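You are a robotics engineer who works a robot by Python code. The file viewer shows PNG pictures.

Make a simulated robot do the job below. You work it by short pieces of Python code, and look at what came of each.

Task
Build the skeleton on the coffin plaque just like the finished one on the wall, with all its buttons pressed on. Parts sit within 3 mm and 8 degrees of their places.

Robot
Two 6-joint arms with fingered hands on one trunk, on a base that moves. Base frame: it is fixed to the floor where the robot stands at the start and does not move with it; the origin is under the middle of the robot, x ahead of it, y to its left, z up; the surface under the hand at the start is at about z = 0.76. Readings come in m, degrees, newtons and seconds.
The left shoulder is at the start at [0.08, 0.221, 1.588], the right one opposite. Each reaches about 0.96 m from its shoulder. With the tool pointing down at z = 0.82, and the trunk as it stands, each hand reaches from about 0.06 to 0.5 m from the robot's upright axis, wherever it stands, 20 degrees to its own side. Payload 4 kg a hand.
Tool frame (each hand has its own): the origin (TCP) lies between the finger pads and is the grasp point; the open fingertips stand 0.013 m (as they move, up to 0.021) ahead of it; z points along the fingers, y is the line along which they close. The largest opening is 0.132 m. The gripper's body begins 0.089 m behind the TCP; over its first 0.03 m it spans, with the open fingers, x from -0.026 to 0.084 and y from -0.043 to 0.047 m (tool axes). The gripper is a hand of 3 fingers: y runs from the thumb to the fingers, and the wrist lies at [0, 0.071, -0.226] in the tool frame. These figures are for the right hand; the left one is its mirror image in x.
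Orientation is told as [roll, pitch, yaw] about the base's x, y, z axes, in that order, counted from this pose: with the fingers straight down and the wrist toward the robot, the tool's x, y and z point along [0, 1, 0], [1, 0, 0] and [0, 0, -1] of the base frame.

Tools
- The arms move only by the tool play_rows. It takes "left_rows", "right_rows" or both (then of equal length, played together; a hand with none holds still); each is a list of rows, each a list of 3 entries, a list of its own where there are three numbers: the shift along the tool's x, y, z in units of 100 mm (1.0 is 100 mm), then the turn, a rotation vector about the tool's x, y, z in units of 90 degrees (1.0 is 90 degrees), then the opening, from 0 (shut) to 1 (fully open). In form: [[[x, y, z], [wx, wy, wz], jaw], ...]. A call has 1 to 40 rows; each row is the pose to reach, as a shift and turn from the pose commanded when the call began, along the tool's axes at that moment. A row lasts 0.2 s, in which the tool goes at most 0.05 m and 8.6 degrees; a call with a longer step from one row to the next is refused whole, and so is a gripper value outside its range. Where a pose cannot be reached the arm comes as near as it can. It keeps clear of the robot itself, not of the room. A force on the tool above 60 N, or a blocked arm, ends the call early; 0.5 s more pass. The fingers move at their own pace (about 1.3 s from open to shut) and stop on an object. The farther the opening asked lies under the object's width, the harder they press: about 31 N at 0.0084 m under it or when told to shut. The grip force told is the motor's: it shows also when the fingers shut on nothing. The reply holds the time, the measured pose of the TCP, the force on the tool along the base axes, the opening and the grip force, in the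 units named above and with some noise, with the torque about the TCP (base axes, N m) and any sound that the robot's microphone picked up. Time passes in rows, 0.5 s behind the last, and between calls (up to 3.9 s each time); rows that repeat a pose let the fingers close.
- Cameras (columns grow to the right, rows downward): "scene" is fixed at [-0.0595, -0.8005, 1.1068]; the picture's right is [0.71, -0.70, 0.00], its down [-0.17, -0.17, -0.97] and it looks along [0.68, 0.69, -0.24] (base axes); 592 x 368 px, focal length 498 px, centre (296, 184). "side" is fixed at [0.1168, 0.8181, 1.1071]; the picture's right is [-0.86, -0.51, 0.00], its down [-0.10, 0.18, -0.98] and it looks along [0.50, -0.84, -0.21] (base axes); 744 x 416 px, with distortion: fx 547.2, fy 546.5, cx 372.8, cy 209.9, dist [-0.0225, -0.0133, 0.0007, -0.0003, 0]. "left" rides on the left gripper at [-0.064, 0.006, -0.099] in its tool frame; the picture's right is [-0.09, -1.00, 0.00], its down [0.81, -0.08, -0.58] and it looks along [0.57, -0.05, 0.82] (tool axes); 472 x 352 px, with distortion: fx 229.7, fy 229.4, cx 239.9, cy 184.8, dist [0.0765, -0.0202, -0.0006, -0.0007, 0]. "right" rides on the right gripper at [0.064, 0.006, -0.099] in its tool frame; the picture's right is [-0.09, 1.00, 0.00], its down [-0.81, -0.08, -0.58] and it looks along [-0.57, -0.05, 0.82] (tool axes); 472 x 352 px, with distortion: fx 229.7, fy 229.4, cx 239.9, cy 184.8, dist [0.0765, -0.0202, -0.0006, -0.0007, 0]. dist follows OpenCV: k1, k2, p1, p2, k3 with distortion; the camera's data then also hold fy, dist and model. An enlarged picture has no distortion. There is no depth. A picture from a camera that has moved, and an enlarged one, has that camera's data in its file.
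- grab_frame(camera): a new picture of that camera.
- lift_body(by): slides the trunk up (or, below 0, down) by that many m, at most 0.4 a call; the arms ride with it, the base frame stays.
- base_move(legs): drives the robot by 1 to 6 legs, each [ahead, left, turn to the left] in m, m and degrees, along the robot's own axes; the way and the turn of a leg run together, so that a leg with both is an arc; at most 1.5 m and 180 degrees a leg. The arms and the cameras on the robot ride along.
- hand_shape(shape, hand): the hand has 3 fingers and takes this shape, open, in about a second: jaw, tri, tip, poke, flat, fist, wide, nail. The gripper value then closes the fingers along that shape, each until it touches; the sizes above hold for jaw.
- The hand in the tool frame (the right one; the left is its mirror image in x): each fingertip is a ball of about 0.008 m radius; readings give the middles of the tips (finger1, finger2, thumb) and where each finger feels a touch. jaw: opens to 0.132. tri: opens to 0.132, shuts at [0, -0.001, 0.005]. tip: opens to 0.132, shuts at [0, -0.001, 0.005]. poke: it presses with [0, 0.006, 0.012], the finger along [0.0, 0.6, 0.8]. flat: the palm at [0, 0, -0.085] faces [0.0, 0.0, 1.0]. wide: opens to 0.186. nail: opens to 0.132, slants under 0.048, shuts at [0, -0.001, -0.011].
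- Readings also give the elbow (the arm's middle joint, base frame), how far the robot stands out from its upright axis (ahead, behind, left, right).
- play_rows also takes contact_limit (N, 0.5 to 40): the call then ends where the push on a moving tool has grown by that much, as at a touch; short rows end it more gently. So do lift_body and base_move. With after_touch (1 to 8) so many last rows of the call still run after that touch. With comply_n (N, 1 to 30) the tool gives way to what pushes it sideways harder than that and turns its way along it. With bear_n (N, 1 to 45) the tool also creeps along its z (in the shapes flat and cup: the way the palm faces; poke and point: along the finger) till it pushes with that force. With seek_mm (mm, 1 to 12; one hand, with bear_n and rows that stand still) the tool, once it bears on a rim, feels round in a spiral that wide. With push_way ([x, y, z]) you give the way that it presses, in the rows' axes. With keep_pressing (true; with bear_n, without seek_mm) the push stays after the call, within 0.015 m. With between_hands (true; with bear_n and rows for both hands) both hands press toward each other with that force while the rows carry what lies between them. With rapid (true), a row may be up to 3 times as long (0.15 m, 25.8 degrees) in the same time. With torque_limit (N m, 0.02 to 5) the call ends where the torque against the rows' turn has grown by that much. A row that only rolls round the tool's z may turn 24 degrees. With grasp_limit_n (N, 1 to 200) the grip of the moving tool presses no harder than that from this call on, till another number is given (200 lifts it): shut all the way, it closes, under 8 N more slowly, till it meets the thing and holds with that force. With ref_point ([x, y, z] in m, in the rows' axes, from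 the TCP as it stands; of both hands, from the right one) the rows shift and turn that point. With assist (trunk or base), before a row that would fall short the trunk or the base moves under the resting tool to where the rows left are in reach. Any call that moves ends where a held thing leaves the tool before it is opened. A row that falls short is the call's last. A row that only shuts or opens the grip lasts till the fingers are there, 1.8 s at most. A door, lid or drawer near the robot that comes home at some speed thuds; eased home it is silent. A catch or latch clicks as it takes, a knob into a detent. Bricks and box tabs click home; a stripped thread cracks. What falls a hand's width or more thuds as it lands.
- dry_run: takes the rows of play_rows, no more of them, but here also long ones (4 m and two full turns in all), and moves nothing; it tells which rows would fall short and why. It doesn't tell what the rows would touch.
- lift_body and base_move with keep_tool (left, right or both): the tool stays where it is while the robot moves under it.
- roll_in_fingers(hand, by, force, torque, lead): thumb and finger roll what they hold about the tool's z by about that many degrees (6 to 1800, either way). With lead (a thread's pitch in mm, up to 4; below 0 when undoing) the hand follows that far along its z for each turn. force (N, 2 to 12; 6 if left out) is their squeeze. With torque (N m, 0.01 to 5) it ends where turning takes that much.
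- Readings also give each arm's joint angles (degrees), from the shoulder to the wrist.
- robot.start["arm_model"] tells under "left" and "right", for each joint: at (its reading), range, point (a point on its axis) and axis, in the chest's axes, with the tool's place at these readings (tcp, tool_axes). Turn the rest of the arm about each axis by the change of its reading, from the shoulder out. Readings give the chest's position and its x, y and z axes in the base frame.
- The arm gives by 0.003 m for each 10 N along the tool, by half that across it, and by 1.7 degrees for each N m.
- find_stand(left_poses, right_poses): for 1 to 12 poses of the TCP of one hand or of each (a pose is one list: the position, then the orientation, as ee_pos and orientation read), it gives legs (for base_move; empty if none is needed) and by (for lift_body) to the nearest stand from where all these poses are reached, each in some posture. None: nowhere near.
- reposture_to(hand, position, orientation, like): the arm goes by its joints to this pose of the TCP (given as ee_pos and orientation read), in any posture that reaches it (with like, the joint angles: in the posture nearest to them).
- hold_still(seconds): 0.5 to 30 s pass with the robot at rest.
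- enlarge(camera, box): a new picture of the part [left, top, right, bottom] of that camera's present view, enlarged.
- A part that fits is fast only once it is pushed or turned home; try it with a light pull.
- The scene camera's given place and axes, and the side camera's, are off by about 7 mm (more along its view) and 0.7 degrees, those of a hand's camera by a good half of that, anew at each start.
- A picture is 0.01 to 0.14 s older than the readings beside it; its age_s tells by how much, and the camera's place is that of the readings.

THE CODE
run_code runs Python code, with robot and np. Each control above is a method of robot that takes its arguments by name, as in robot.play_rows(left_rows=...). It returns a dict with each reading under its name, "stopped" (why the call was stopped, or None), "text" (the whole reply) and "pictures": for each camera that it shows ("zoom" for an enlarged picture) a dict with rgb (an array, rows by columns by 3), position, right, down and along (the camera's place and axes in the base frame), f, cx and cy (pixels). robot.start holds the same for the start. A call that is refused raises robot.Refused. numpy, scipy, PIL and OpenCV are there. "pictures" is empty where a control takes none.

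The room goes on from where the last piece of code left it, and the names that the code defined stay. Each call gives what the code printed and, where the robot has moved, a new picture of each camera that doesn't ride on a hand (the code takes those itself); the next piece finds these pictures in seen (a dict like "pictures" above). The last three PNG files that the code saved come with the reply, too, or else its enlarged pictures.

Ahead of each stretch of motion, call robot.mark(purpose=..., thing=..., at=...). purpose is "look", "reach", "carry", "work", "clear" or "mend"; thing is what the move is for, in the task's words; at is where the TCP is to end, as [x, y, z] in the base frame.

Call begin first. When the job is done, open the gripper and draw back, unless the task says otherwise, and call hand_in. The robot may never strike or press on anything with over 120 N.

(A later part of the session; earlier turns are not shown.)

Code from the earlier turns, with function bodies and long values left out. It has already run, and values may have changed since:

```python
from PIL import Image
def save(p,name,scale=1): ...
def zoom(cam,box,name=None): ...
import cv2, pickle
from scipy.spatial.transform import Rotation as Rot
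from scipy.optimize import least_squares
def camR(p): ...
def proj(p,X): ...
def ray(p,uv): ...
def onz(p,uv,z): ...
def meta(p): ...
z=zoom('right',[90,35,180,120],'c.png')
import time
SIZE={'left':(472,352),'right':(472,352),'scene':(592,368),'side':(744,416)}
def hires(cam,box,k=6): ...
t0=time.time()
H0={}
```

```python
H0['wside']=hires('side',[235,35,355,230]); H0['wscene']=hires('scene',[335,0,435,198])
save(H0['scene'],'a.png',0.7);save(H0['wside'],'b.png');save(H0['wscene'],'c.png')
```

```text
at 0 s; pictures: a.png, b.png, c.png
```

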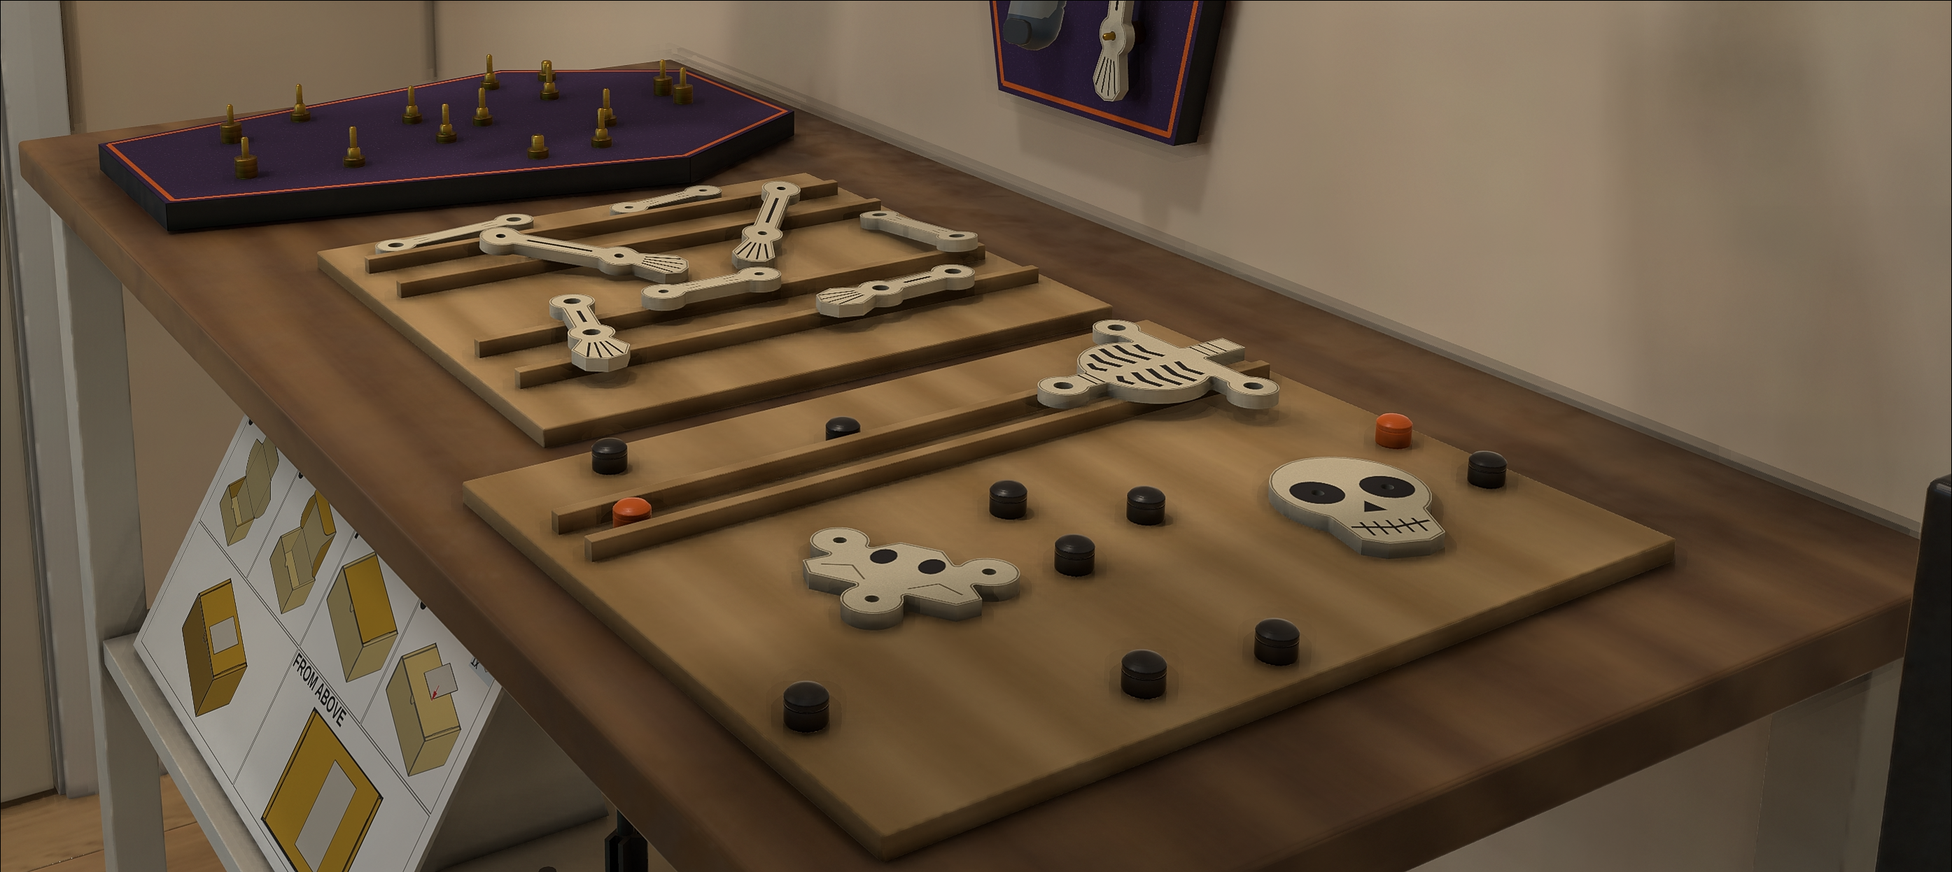

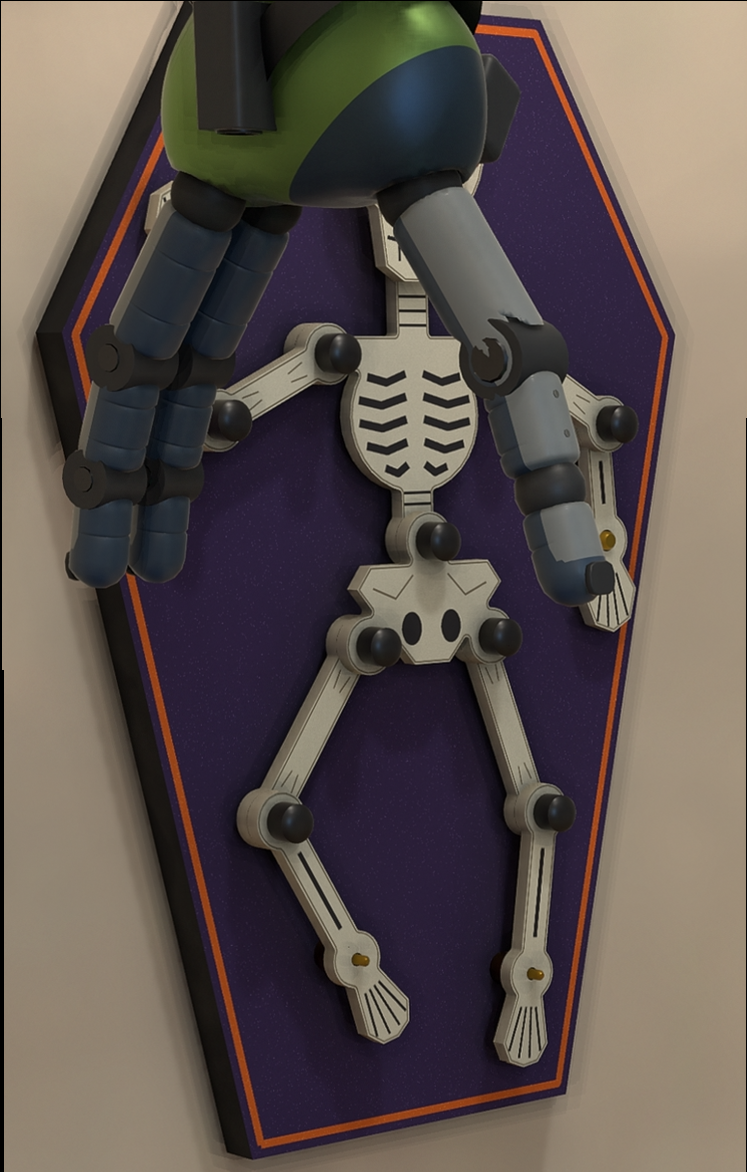

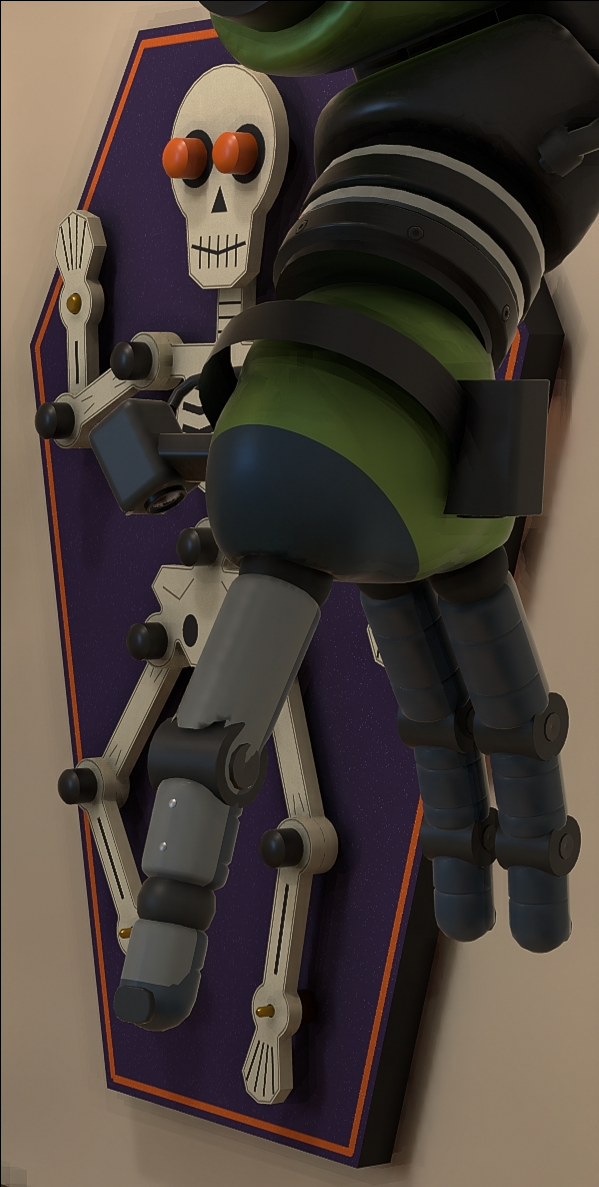

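```python
from PIL import ImageDraw
def crops(p,pts,half=24,z=5,cols=8,name='a.png',gain=1.0):
    keys=list(pts); n=len(keys); S=2*half*z
    out=Image.new('RGB',(cols*S,((n+cols-1)//cols)*S))
    for i,k in enumerate(keys):
        u,v=pts[k]
        M=np.array([[z,0,S/2-z*u],[0,z,S/2-z*v]],float)
        c=cv2.warpAffine(p['rgb'],M,(S,S),flags=cv2.INTER_CUBIC)
        c=np.clip(c.astype(float)*gain,0,255).astype(np.uint8)
        im=Image.fromarray(c); d=ImageDraw.Draw(im)
        for a in (-1,1):
            d.line([(S/2+a*4,S/2),(S/2+a*25,S/2)],fill=(0,255,255)); d.line([(S/2,S/2+a*4),(S/2,S/2+a*25)],fill=(0,255,255))
        d.text((3,3),f"{k} {u:.0f},{v:.0f}",fill=(255,255,255)); d.rectangle([0,0,S-1,S-1],outline=(255,255,255))
        out.paste(im,((i%cols)*S,(i//cols)*S))
    out.save(name)
obs={}
obs['left']=dict(eyeR=(301,532),eyeL=(298,637),shR=(606,518),elR=(750,363),wrR=(943,407),shL=(560,819),elL=(613,980),wrL=(472,931),waist=(829,759),hipR=(989,706),hipL=(929,886),knR=(1264,705),knL=(1075,1057),anR=(1457,807),anL=(1277,1028),
  cHR=(127,180),cSR=(672,44),cFR=(1665,737),cFL=(1416,1135),cSL=(521,1040),t1FL=(1703,283),thA0=(1663,90),thA1=(1352,17))
s=dict(eyeR=(521,250),eyeL=(468,263),shR=(646,268),elR=(755,260),wrR=(816,299),shL=(483,312),elL=(404,351),wrL=(353,350),waist=(643,324),hipR=(742,329),hipL=(630,362),knR=(881,353),knL=(617,430),anR=(958,398),anL=(765,446),
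  cHR=(579,247),cSR=(800,266),cFR=(1109,470),cFL=(800,602),cSL=(267,418),cHL=(309,314),t1FL=(1187,390),t1FR=(1534,253),t1BL=(797,243),t2FL=(1644,258),t2FR=(1860,155),t2BL=(1172,143),
  thA0=(1178,341),thA1=(1058,314),uaA0=(991,275),uaA1=(917,262),uaB0=(1280,219),uaB1=(1212,205),thB0=(1069,163),thB1=(983,198),shA0=(1187,276),shA1=(1179,255),shB0=(967,209),shB1=(1079,216),
  faA0=(1330,241),faA1=(1398,229),faB0=(1164,160),faB1=(1219,171),rbW=(1373,130),rbA=(1256,124),rbB=(1334,102),pvW=(1682,158),pvA=(1627,167),pvB=(1622,144),skA=(1452,103),skB=(1428,95))
obs['side']={k:(v[0]/0.6,v[1]/0.6) for k,v in s.items()}
s=dict(eyeR=(682,67),eyeL=(662,59),shR=(606,88),elR=(603,108),wrR=(537,136),elL=(489,54),waist=(482,88),hipR=(445,103),hipL=(410,86),knR=(352,127),knL=(298,84),anR=(245,137),anL=(230,103),
  cHR=(794,111),cSR=(689,156),cFR=(167,204),cFL=(99,145),t1FL=(317,252),t1FR=(545,431),t2FL=(463,485),t2FR=(884,838),t2BR=(1674,540),
  thA0=(396,245),thA1=(513,219),uaA0=(630,207),uaA1=(702,190),uaB0=(664,291),uaB1=(759,274),thB0=(956,236),thB1=(879,216),shA0=(500,236),shA1=(619,255),shB0=(780,188),shB1=(762,233),
  faA0=(572,301),faA1=(591,332),faB0=(953,271),faB1=(879,287),rbW=(1062,385),rbA=(1116,327),rbB=(1253,386),pvW=(871,598),pvA=(839,540),pvB=(989,572),skA=(1317,493),skB=(1387,487))
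obs['scene']={k:(v[0]/0.7,v[1]/0.7) for k,v in s.items()}
obs['right']=dict(t2FR=(335,955),t2BR=(1730,1108),rbW=(1487,67),rbB=(1789,408),pvW=(552,549),pvA=(604,319),pvB=(787,605),skA=(1465,758),skB=(1571,815))
crops(H0['side'],obs['side'],half=24,z=4,cols=9,name='a.png',gain=1.3)
crops(H0['scene'],obs['scene'],half=24,z=4,cols=9,name='b.png',gain=1.5)
crops(H0['left'],obs['left'],half=24,z=4,cols=9,name='c.png',gain=1.3)
```

```text
at 0 s; pictures: a.png, b.png, c.png
```

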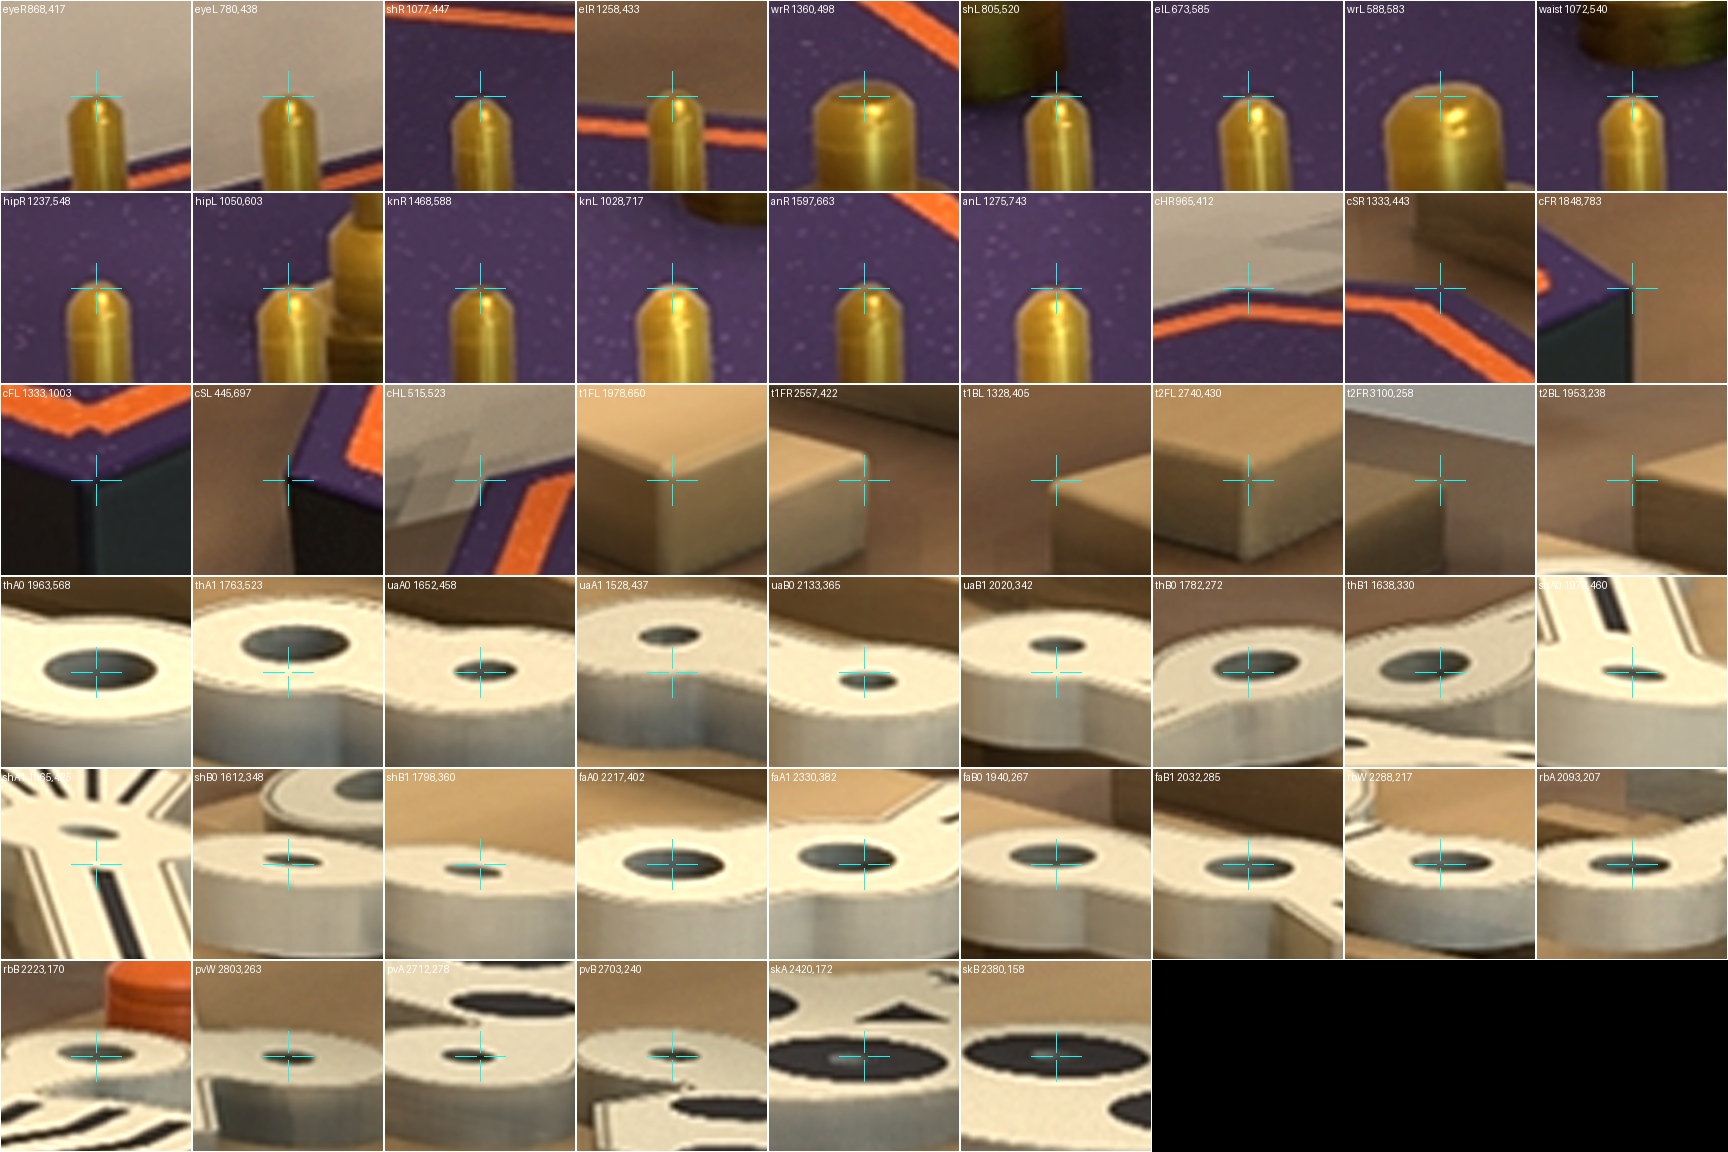

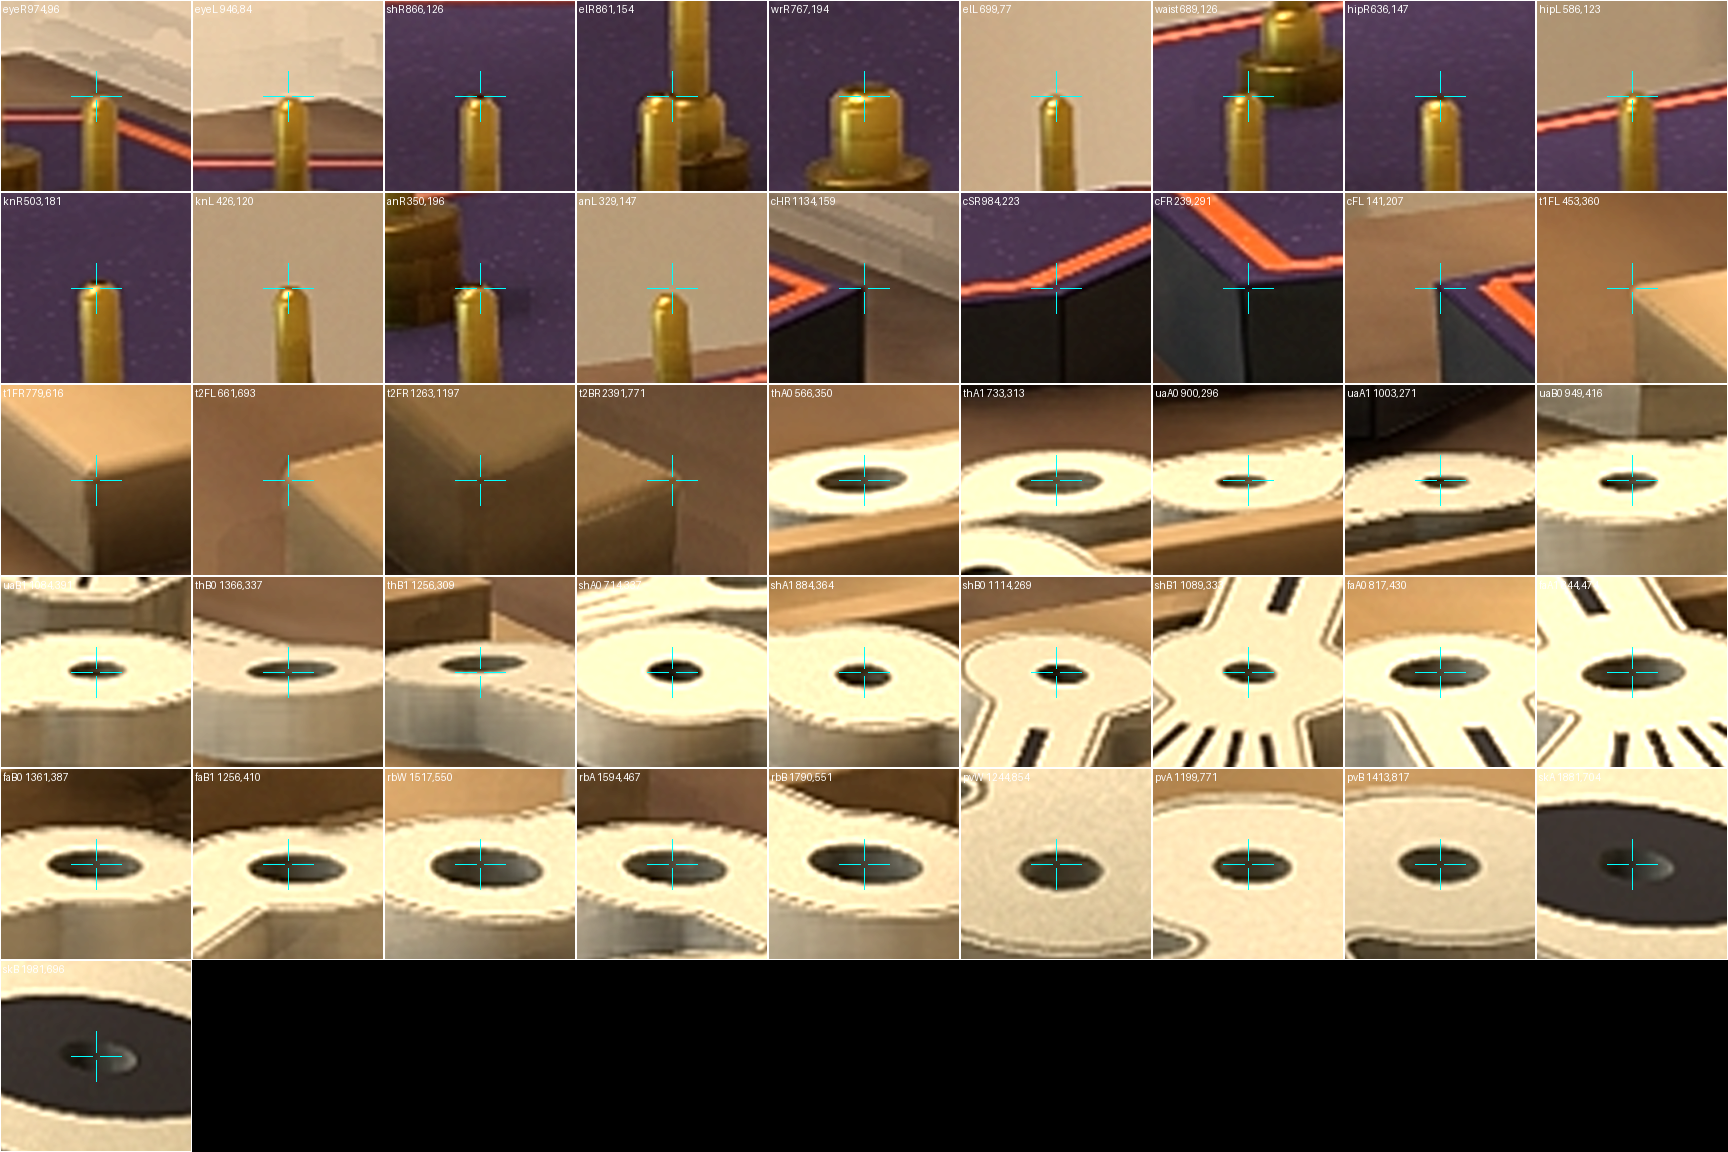

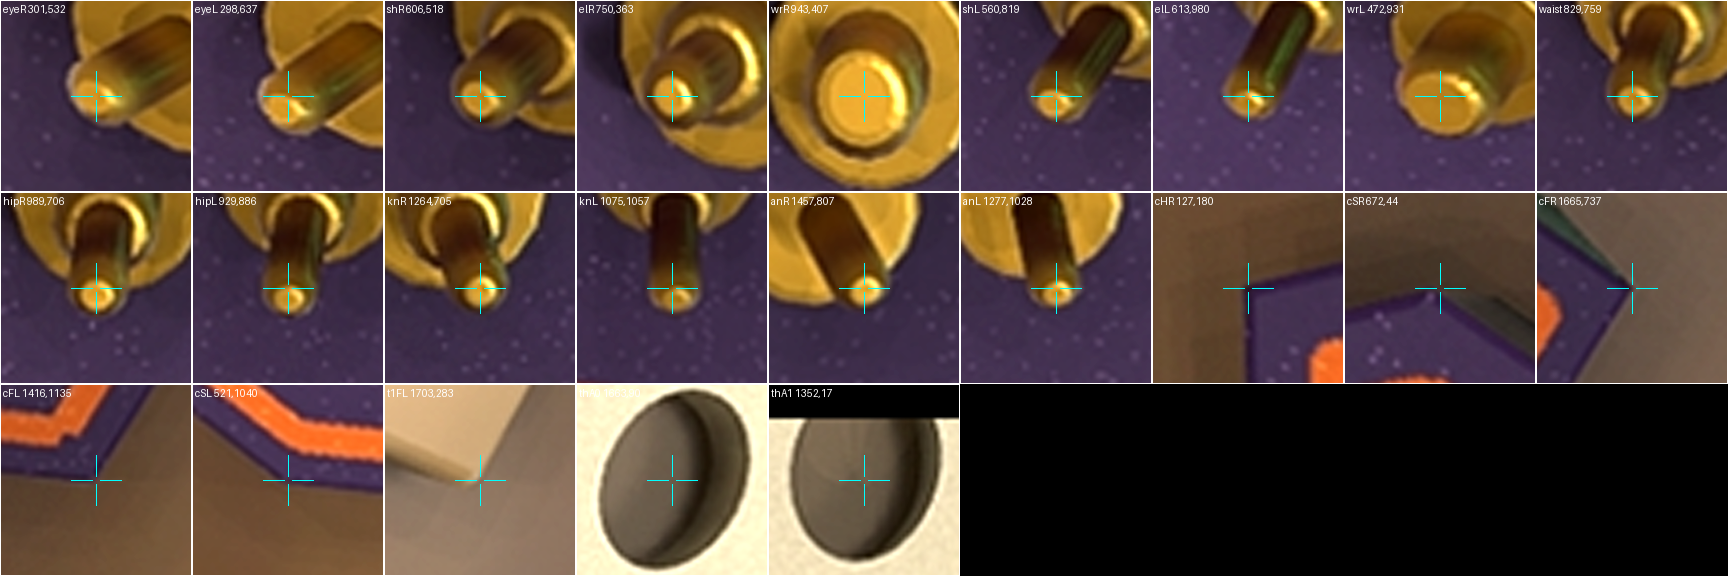

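```python
def darkblob(p,uv,half=22,thr=None,z=4,frac=0.6):
    S=2*half*z; u,v=uv
    M=np.array([[z,0,S/2-z*u],[0,z,S/2-z*v]],float)
    g=cv2.warpAffine(p['rgb'],M,(S,S),flags=cv2.INTER_CUBIC).astype(float)[...,0]
    hi=np.percentile(g,75)
    m=(g<(thr or hi*frac)).astype(np.uint8)
    cs,_=cv2.findContours(m,cv2.RETR_EXTERNAL,cv2.CHAIN_APPROX_NONE)
    best=None
    for c in cs:
        if len(c)<30: continue
        if c.min()<=0 or c.max()>=S-1: continue
        e=cv2.fitEllipse(cv2.convexHull(c)) if len(cv2.convexHull(c))>5 else None
        if e is None: continue
        d=np.hypot(e[0][0]-S/2,e[0][1]-S/2)
        if best is None or d<best[0]: best=(d,e)
    if best is None: return None
    e=best[1]
    return np.array([u+(e[0][0]-S/2)/z,v+(e[0][1]-S/2)/z]),np.array(e[1])/z
holes=[k for k in obs['side'] if k[:2] in('th','ua','fa','rb','pv') or k[:3] in('shA','shB')]
hsz={}
for cam in ('side','scene','right'):
    for k in holes:
        if k in obs[cam]:
            r=darkblob(H0[cam],obs[cam][k],half=22 if cam!='right' else 42,frac=0.78)
            if r is not None and np.linalg.norm(r[0]-obs[cam][k])<11: obs[cam][k]=tuple(r[0]); hsz[cam,k]=r[1]
            else: print('fail',cam,k)
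def nudge(cam,k,du,dv): obs[cam][k]=(obs[cam][k][0]+du,obs[cam][k][1]+dv)
nudge('scene','elR',-3.5,0.5);nudge('scene','anL',-1,1);nudge('scene','anR',-1,0);nudge('scene','knR',1,0);nudge('scene','knL',1,0);nudge('scene','waist',-1,0);nudge('scene','eyeR',1,0);nudge('scene','hipL',1,0);nudge('scene','hipR',0,1)
nudge('side','t1FR',0,-6);nudge('side','t2FL',0,-3);nudge('side','t1FL',-2,-2);nudge('side','cFL',-2,0);nudge('side','skA',-1.5,0.5);nudge('side','wrL',1,0);nudge('side','elR',1,-1);nudge('side','shR',0,1)
nudge('scene','t1FR',-2,-2);nudge('scene','skA',1,0);nudge('scene','t2FL',0,-2)
nudge('left','hipL',0,2);nudge('left','knL',0,2);nudge('left','hipR',0,1.5);nudge('left','shL',0,1.5);nudge('left','wrR',-1,1);nudge('left','eyeL',-1,1);nudge('left','elR',-1,0)
names=sorted({k for c in obs.values() for k in c})
cams=['left','right','side','scene']
PINS=['eyeR','eyeL','shR','elR','wrR','shL','elL','wrL','waist','hipR','hipL','knR','knL','anR','anL']
def adj(p,d):
    q=dict(p); Rm=Rot.from_rotvec(d[3:]).as_matrix()@camR(p)
    q['position']=p['position']+d[:3]@camR(p); q['right'],q['down'],q['along']=Rm
    return q
X0=np.array([np.mean([onz(H0[c],obs[c][k],0.78) for c in cams if k in obs[c]],0) for k in names])
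groups=[[k for k in PINS if k[:2] not in('wr','an','ey')],['cHR','cSR','cFR','cFL','cSL','cHL'],[k for k in names if k[:2] in('t1','t2')],['thA0','thA1','uaA0','uaA1','pvW','pvA','pvB','skA','skB']]
def res(x,ret=False):
    D=x[:24].reshape(4,6); X=x[24:].reshape(-1,3); r=[]; rep={}
    for i,c in enumerate(cams):
        q=adj(H0[c],D[i]); ks=list(obs[c]); idx=[names.index(k) for k in ks]
        e=proj(q,X[idx])-np.array([obs[c][k] for k in ks]); rep[c]=dict(zip(ks,e))
        r.append((e/np.array([[2.5 if k[0]=='c' or k[:2] in('t1','t2') else 1] for k in ks])).ravel())
        s=(0.0025,0.004) if i<2 else (0.005,0.007)
        r+= [D[i,:3]/s[0],D[i,3:]/s[1]]
    for g in groups:
        zz=X[[names.index(k) for k in g],2]; r.append((zz-zz.mean())/0.0002)
    return rep if ret else np.concatenate(r)
sol=least_squares(res,np.concatenate([np.zeros(24),X0.ravel()]),loss='soft_l1',f_scale=2,x_scale=0.001)
D0=dict(zip(cams,sol.x[:24].reshape(4,6))); P=dict(zip(names,sol.x[24:].reshape(-1,3)))
rep=res(sol.x,True)
for c in cams: print(c,D0[c][:3]*1000,np.degrees(D0[c][3:]),'rms',np.sqrt(np.mean([e@e for e in rep[c].values()])))
for k in names: print(k,P[k],[ (c,np.round(rep[c][k],1).tolist()) for c in cams if k in rep[c] and np.abs(rep[c][k]).max()>2])
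A0={c:adj(H0[c],D0[c]) for c in cams}
for a,b in [('eyeR','eyeL'),('skA','skB'),('shR','shL'),('rbA','rbB'),('shR','waist'),('shL','waist'),('rbA','rbW'),('rbB','rbW'),('shR','elR'),('shL','elL'),('uaA0','uaA1'),('uaB0','uaB1'),('elR','wrR'),('elL','wrL'),('faA0','faA1'),('faB0','faB1'),('hipR','knR'),('hipL','knL'),('thA0','thA1'),('thB0','thB1'),('knR','anR'),('knL','anL'),('shA0','shA1'),('shB0','shB1'),('hipR','hipL'),('pvA','pvB'),('hipR','waist'),('hipL','waist'),('pvA','pvW'),('pvB','pvW')]:
    d=P[b]-P[a]; n=np.linalg.norm(d[:2]) if a in PINS else np.linalg.norm(d)
    print(a,b,round(n*1000,1),'az',round(np.degrees(np.arctan2(d[1],d[0])),1),'tilt',round(np.degrees(np.arcsin(d[2]/np.linalg.norm(d))),1))
for (c,k),s in hsz.items():
    if c!='side': print(c,k,round(max(s)*((P[k]-A0[c]['position'])@A0[c]['along'])/A0[c]['f']*1000,2),end='; ')
```

```text
left [ 0.2446 -0.0008  0.1035] [0.1803 0.3064 0.1056] rms 0.8142528201045245
right [-0.4029  1.153   0.3509] [ 0.0399 -0.1569 -0.0018] rms 0.6011385439667247
side [ 1.2103 -2.3687 -5.0449] [ 0.2674 -0.4647 -0.1042] rms 0.8524466998559109
scene [3.5165 3.0487 7.7366] [-0.1115 -0.1378 -0.1783] rms 0.6106888467370383
anL [0.5873 0.2988 0.8047] []
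anR [0.5517 0.2237 0.8045] []
cFL [0.5274 0.3514 0.781 ] []
cFR [0.4911 0.207  0.781 ] []
cHL [0.9183 0.2512 0.781 ] []
cHR [0.8834 0.1112 0.781 ] []
cSL [0.8251 0.3417 0.7809] []
cSR [0.7585 0.0754 0.781 ] [('side', [4.0, 0.4])]
elL [0.7859 0.3012 0.8045] []
elR [0.7391 0.1323 0.8045] []
eyeL [0.8563 0.2062 0.8044] []
eyeR [0.8494 0.1795 0.8045] []
faA0 [ 0.5328 -0.0869  0.7862] []
faA1 [ 0.5118 -0.1253  0.7862] []
faB0 [ 0.6905 -0.183   0.7861] []
faB1 [ 0.6473 -0.175   0.7861] []
hipL [0.6937 0.2617 0.8045] []
hipR [0.68   0.2078 0.8044] []
knL [0.6468 0.3158 0.8045] []
knR [0.6088 0.2003 0.8045] []
pvA [ 0.448  -0.3348  0.7782] []
pvB [ 0.4659 -0.3877  0.7782] []
pvW [ 0.423  -0.3727  0.7782] []
rbA [ 0.6801 -0.2862  0.7861] []
rbB [ 0.6616 -0.3679  0.7861] []
rbW [ 0.6069 -0.3123  0.7861] []
shA0 [0.5664 0.009  0.7893] []
shA1 [ 0.6005 -0.0421  0.7826] []
shB0 [ 0.7282 -0.0299  0.7891] []
shB1 [ 0.6782 -0.0655  0.7824] []
shL [0.7953 0.2506 0.8045] []
shR [0.7751 0.1694 0.8045] []
skA [ 0.6022 -0.4331  0.7782] []
skB [ 0.6255 -0.4485  0.7781] []
t1BL [0.8052 0.0251 0.7718] []
t1FL [0.5163 0.099  0.7718] []
t1FR [ 0.4483 -0.1696  0.7718] []
t2BL [ 0.7302 -0.2634  0.7718] []
t2BR [ 0.67   -0.5378  0.7718] []
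t2FL [ 0.3928 -0.189   0.7718] []
t2FR [ 0.331  -0.4604  0.7718] [('side', [2.6, 1.1])]
thA0 [0.5406 0.0633 0.7782] []
thA1 [0.6118 0.0568 0.7782] []
thB0 [ 0.7358 -0.1475  0.7862] []
thB1 [ 0.754  -0.0786  0.779 ] []
uaA0 [0.6705 0.03   0.7782] []
uaA1 [0.7221 0.0257 0.7782] []
uaB0 [ 0.572  -0.1064  0.7862] []
uaB1 [ 0.6221 -0.1196  0.7862] []
waist [0.7216 0.2258 0.8045] []
wrL [0.8291 0.2941 0.7943] []
wrR [0.6957 0.1394 0.7941] []
eyeR eyeL 27.6 az 75.6 tilt -0.2
skA skB 27.9 az -33.6 tilt -0.1
shR shL 83.7 az 76.0 tilt -0.0
rbA rbB 83.7 az -102.8 tilt 0.0
shR waist 77.7 az 133.5 tilt -0.0
shL waist 77.8 az -161.4 tilt 0.0
rbA rbW 77.7 az -160.4 tilt 0.0
rbB rbW 78.0 az 134.6 tilt 0.0
shR elR 51.6 az -134.1 tilt -0.0
shL elL 51.4 az 100.6 tilt 0.0
uaA0 uaA1 51.8 az -4.7 tilt -0.0
uaB0 uaB1 51.8 az -14.8 tilt -0.0
elR wrR 44.0 az 170.7 tilt -13.3
elL wrL 43.8 az -9.3 tilt -13.1
faA0 faA1 43.7 az -118.6 tilt 0.0
faB0 faB1 43.9 az 169.6 tilt 0.1
hipR knR 71.6 az -174.0 tilt 0.0
hipL knL 71.6 az 130.9 tilt 0.0
thA0 thA1 71.6 az -5.2 tilt 0.0
thB0 thB1 71.6 az 75.2 tilt -5.7
knR anR 61.7 az 157.8 tilt 0.0
knL anL 62.0 az -164.0 tilt 0.2
shA0 shA1 61.8 az -56.3 tilt -6.2
shB0 shB1 61.7 az -144.5 tilt -6.3
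hipR hipL 55.6 az 75.8 tilt 0.1
pvA pvB 55.8 az -71.3 tilt 0.0
hipR waist 45.3 az 23.4 tilt 0.1
hipL waist 45.5 az -52.1 tilt 0.0
pvA pvW 45.4 az -123.5 tilt 0.0
pvB pvW 45.4 az 160.7 tilt 0.0
scene thA0 8.02; scene thA1 8.11; scene uaA0 4.88; scene uaA1 4.58; scene uaB0 4.87; scene uaB1 4.9; scene thB0 7.79; scene thB1 7.65; scene shA0 4.96; scene shA1 4.9; scene shB0 4.89; scene shB1 4.84; scene faA0 8.09; scene faA1 8.09; scene faB0 8.08; scene faB1 8.11; scene rbW 8.2; scene rbA 8.16; scene rbB 8.32; scene pvW 4.96; scene pvA 4.91; scene pvB 4.95; right rbW 10.16; right rbB 9.55; right pvW 5.88; right pvA 6.11; right pvB 5.57;
at 0 s; pictures: none, as the robot has not moved
```

```python
def ortho(p,c,z,wx,wy,res=0.0003):
    # picture: up = +x, left = +y
    nx,ny=int(wx/res),int(wy/res)
    xs=c[0]+wx/2-np.arange(nx)*res; ys=c[1]+wy/2-np.arange(ny)*res
    X=np.stack(np.broadcast_arrays(xs[:,None],ys[None,:],z),-1)
    uv=proj(p,X).astype(np.float32)
    return cv2.remap(p['rgb'],uv[...,0],uv[...,1],cv2.INTER_CUBIC)
def elev(p,X,w=0.02,h0=-0.03,h1=0.005,res=0.00008,gain=1.4):
    d=X-p['position']; d[2]=0; d/=np.linalg.norm(d); r=np.array([d[1],-d[0],0])
    a=np.arange(-w/2,w/2,res); b=np.arange(h1,h0,-res)
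    G=X+a[None,:,None]*r+b[:,None,None]*np.array([0,0,1.])
    uv=proj(p,G).astype(np.float32)
    im=np.clip(cv2.remap(p['rgb'],uv[...,0],uv[...,1],cv2.INTER_CUBIC)*gain,0,255).astype(np.uint8)
    for t in np.arange(np.ceil(h0*1000),h1*1000):
        y=int((h1-t/1000)/res); cv2.line(im,(0,y),(16 if t%5==0 else 7,y),(0,255,255),1)
        if t%5==0: cv2.putText(im,str(int(t)),(18,y+4),0,0.4,(0,255,255))
    for t in np.arange(np.ceil(-w*500),w*500):
        x=int((t/1000+w/2)/res); cv2.line(im,(x,0),(x,16 if t%5==0 else 7),(0,255,255),1)
    return im
BT0={'b1':(609,456),'b2':(843,434),'o1':(632,516),'b3':(1008,499),'b4':(1146,505),'b5':(1074,555),'o2':(1393,430),'b6':(1486,469),'b7':(1276,642),'b8':(1143,674),'b9':(806,706)}
BS0={'b1':(1576,218),'b2':(1475,178),'o1':(1655,206),'b3':(1526,146),'b4':(1501,126),'b5':(1578,134),'o2':(1345,95),'b6':(1382,84),'b7':(1623,108),'b8':(1684,123),'b9':(1797,161)}
def tri(pairs):
    A=np.zeros((3,3));b=np.zeros(3)
    for p,uv in pairs:
        d=ray(p,uv);M=np.eye(3)-np.outer(d,d);A+=M;b+=M@p['position']
    return np.linalg.solve(A,b)
BTN={k:tri([(A0['scene'],np.array(BT0[k])/0.7),(A0['side'],np.array(BS0[k])/0.6)]) for k in BT0}
for k in BTN: print(k,BTN[k])
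ims=[elev(A0['side'],P[k].copy(),w=0.024) for k in('knL','anL')]+[elev(A0['side'],np.r_[P['wrL'][:2],0.8045],w=0.024)]+[elev(A0['scene'],np.r_[BTN[k][:2],0.7718+0.025],w=0.024,gain=2) for k in('b9','o2')]
save(np.hstack(ims),'a.png')
save(ortho(A0['scene'],(0.57,-0.22),0.782,0.52,0.68,0.0004),'b.png')
save(ortho(A0['left'],(0.70,0.21),0.787,0.46,0.32,0.0004),'c.png')
```

```text
b1 [ 0.441  -0.2189  0.7776]
b2 [ 0.5209 -0.2685  0.7773]
o1 [ 0.41   -0.2669  0.7774]
b3 [ 0.5188 -0.3538  0.7774]
b4 [ 0.5503 -0.3931  0.7776]
b5 [ 0.499  -0.399   0.7774]
o2 [ 0.6783 -0.422   0.7774]
b6 [ 0.6689 -0.4661  0.7773]
b7 [ 0.4942 -0.4824  0.7774]
b8 [ 0.4469 -0.4643  0.7773]
b9 [ 0.3593 -0.4039  0.7776]
at 0 s; pictures: a.png, b.png, c.png
```

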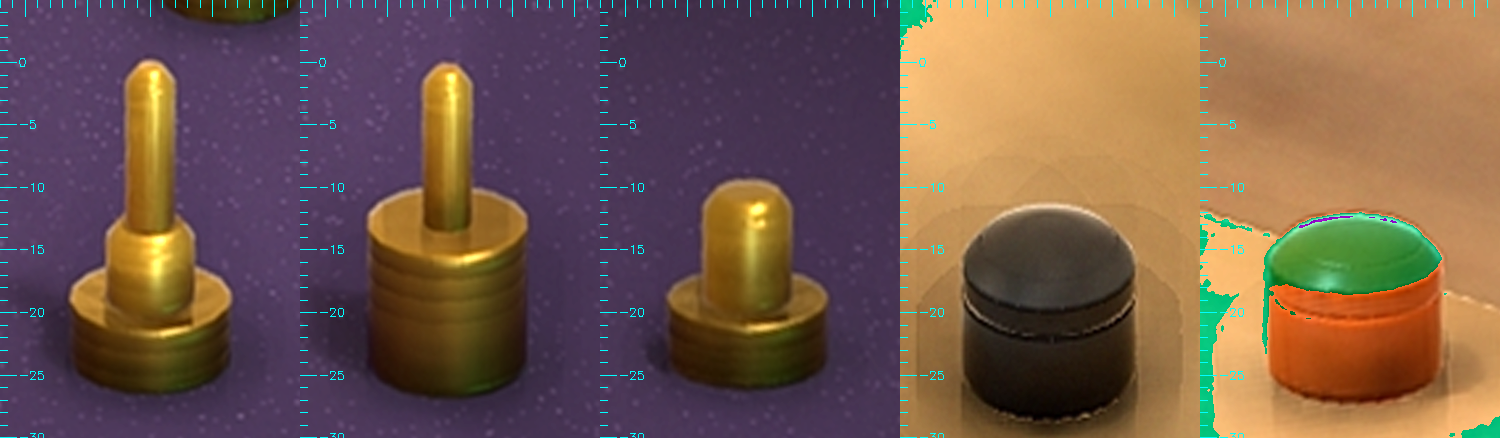

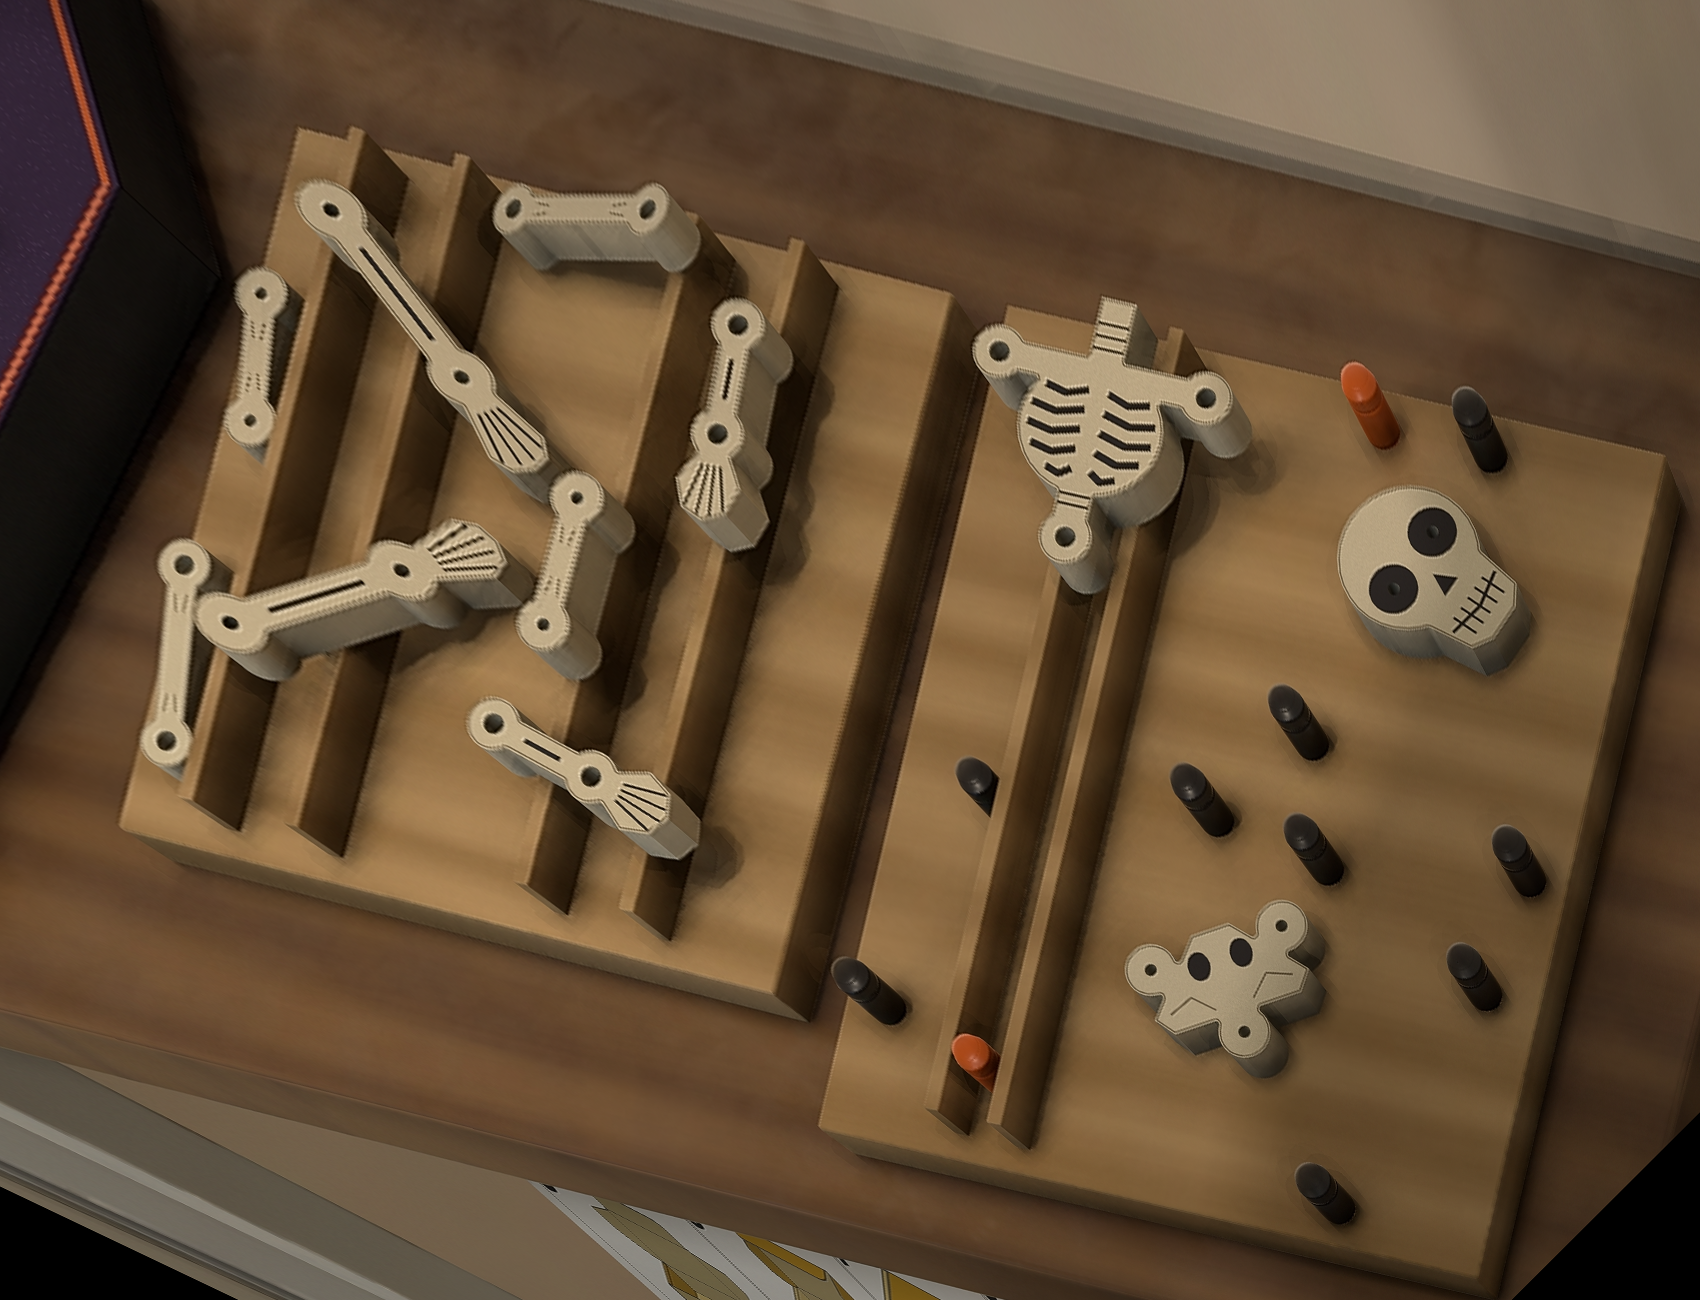

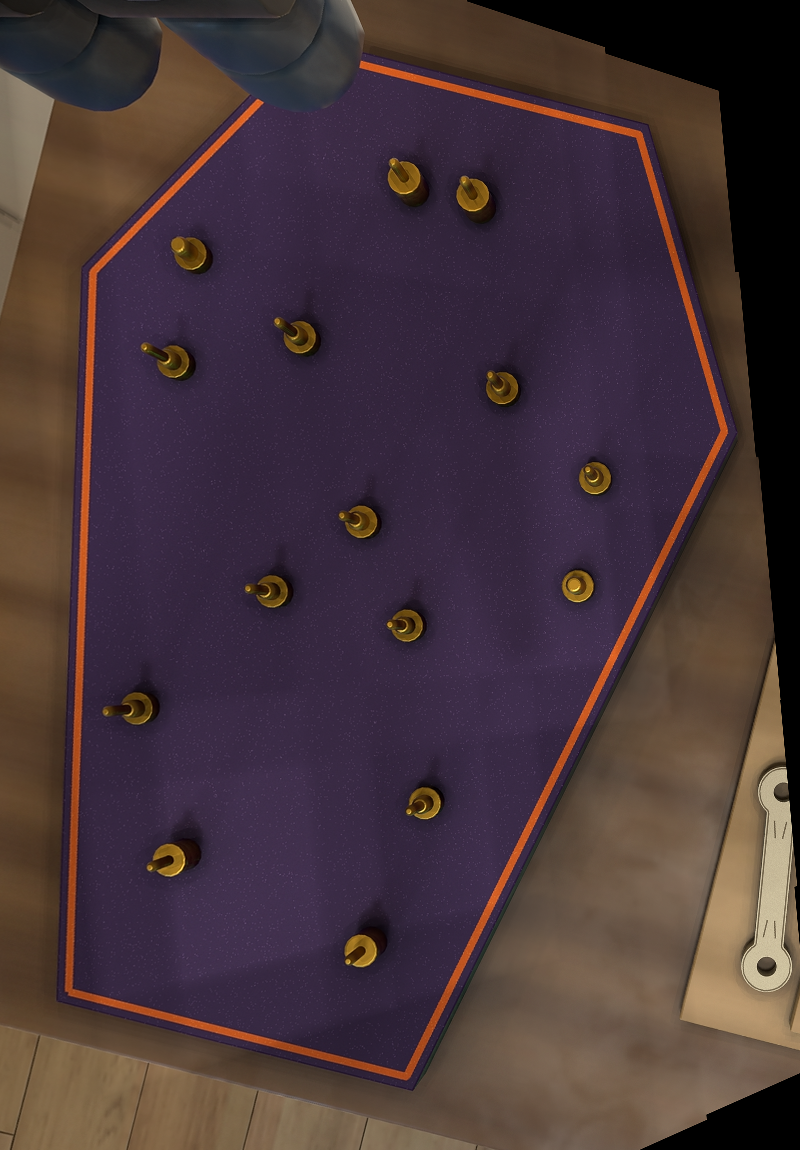

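```python
# table frame
d=P['t2BR']-P['t2FR']; print(np.degrees(np.arctan2(d[1],d[0])))
d=P['t1BL']-P['t1FL']; print(np.degrees(np.arctan2(d[1],d[0])))
print('table edge',onz(A0['left'],(1338,1322),0.762),onz(A0['left'],(1890,490),0.762),onz(A0['right'],(268,1085),0.762),onz(A0['right'],(1962,1288),0.762),onz(A0['side'],np.array((40,390))/0.6,0.762),onz(A0['side'],np.array((1368,55))/0.6,0.762))
Ws=adj(H0['wside'],D0['side']); Wc=adj(H0['wscene'],D0['scene'])
for n,a,b in [('footL',(252,1158),(107,1088)),('footR',(567,1094),(357,1166)),('shoulderL',(63,334),(31,348)),('kneeLbtn',(296,822),(68,786)),('kneeRbtn',(561,813),(272,848)),('hipL',(385,647),(137,641))]:
    print(n,tri([(Ws,a),(Wc,b)]))
# rails (front top ends / back top ends) from scene picture
for n,a,b in [('r1',(367,260),(833,181)),('r2',(399,285),(876,200)),('r3',(477,343),(980,247)),('r4',(518,372),(1034,267)),('r5',(555,515),None),('r6',(588,540),(1266,363))]:
    print(n,onz(A0['scene'],np.array(a)/0.7,0.780),None if b is None else onz(A0['scene'],np.array(b)/0.7,0.780))
zb=zoom('left',[340,0,472,110],'a.png'); zb=adj(zb,D0['left'])
h=hires('left',[0,100,472,352],k=3); save(h,'b.png')
h=hires('scene',[150,0,290,100],k=6); save(h,'c.png')
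```

```text
-12.854733321398548
-14.348457937035356
table edge [0.5286 0.4598 0.762 ] [0.4456 0.1415 0.762 ] [ 0.2859 -0.5015  0.762 ] [ 0.7483 -0.6191  0.762 ] [0.9844 0.3468 0.762 ] [ 0.7453 -0.6132  0.762 ]
footL [ 0.8752 -0.0617  0.825 ]
footR [ 0.8384 -0.2065  0.8253]
shoulderL [ 0.8905 -0.0016  1.1156]
kneeLbtn [ 0.8481 -0.0601  0.9496]
kneeRbtn [ 0.8187 -0.1781  0.9409]
hipL [ 0.8381 -0.0999  1.0081]
r1 [0.5128 0.0485 0.78  ] [ 0.7825 -0.0178  0.78  ]
r2 [0.5011 0.0047 0.78  ] [ 0.771  -0.0609  0.78  ]
r3 [ 0.4781 -0.0866  0.78  ] [ 0.7448 -0.1557  0.78  ]
r4 [ 0.4686 -0.1277  0.78  ] [ 0.7381 -0.1954  0.78  ]
r5 [ 0.3882 -0.2501  0.78  ] None
r6 [ 0.3833 -0.2743  0.78  ] [ 0.7026 -0.3487  0.78  ]
at 0 s; pictures: a.png, b.png, c.png
```

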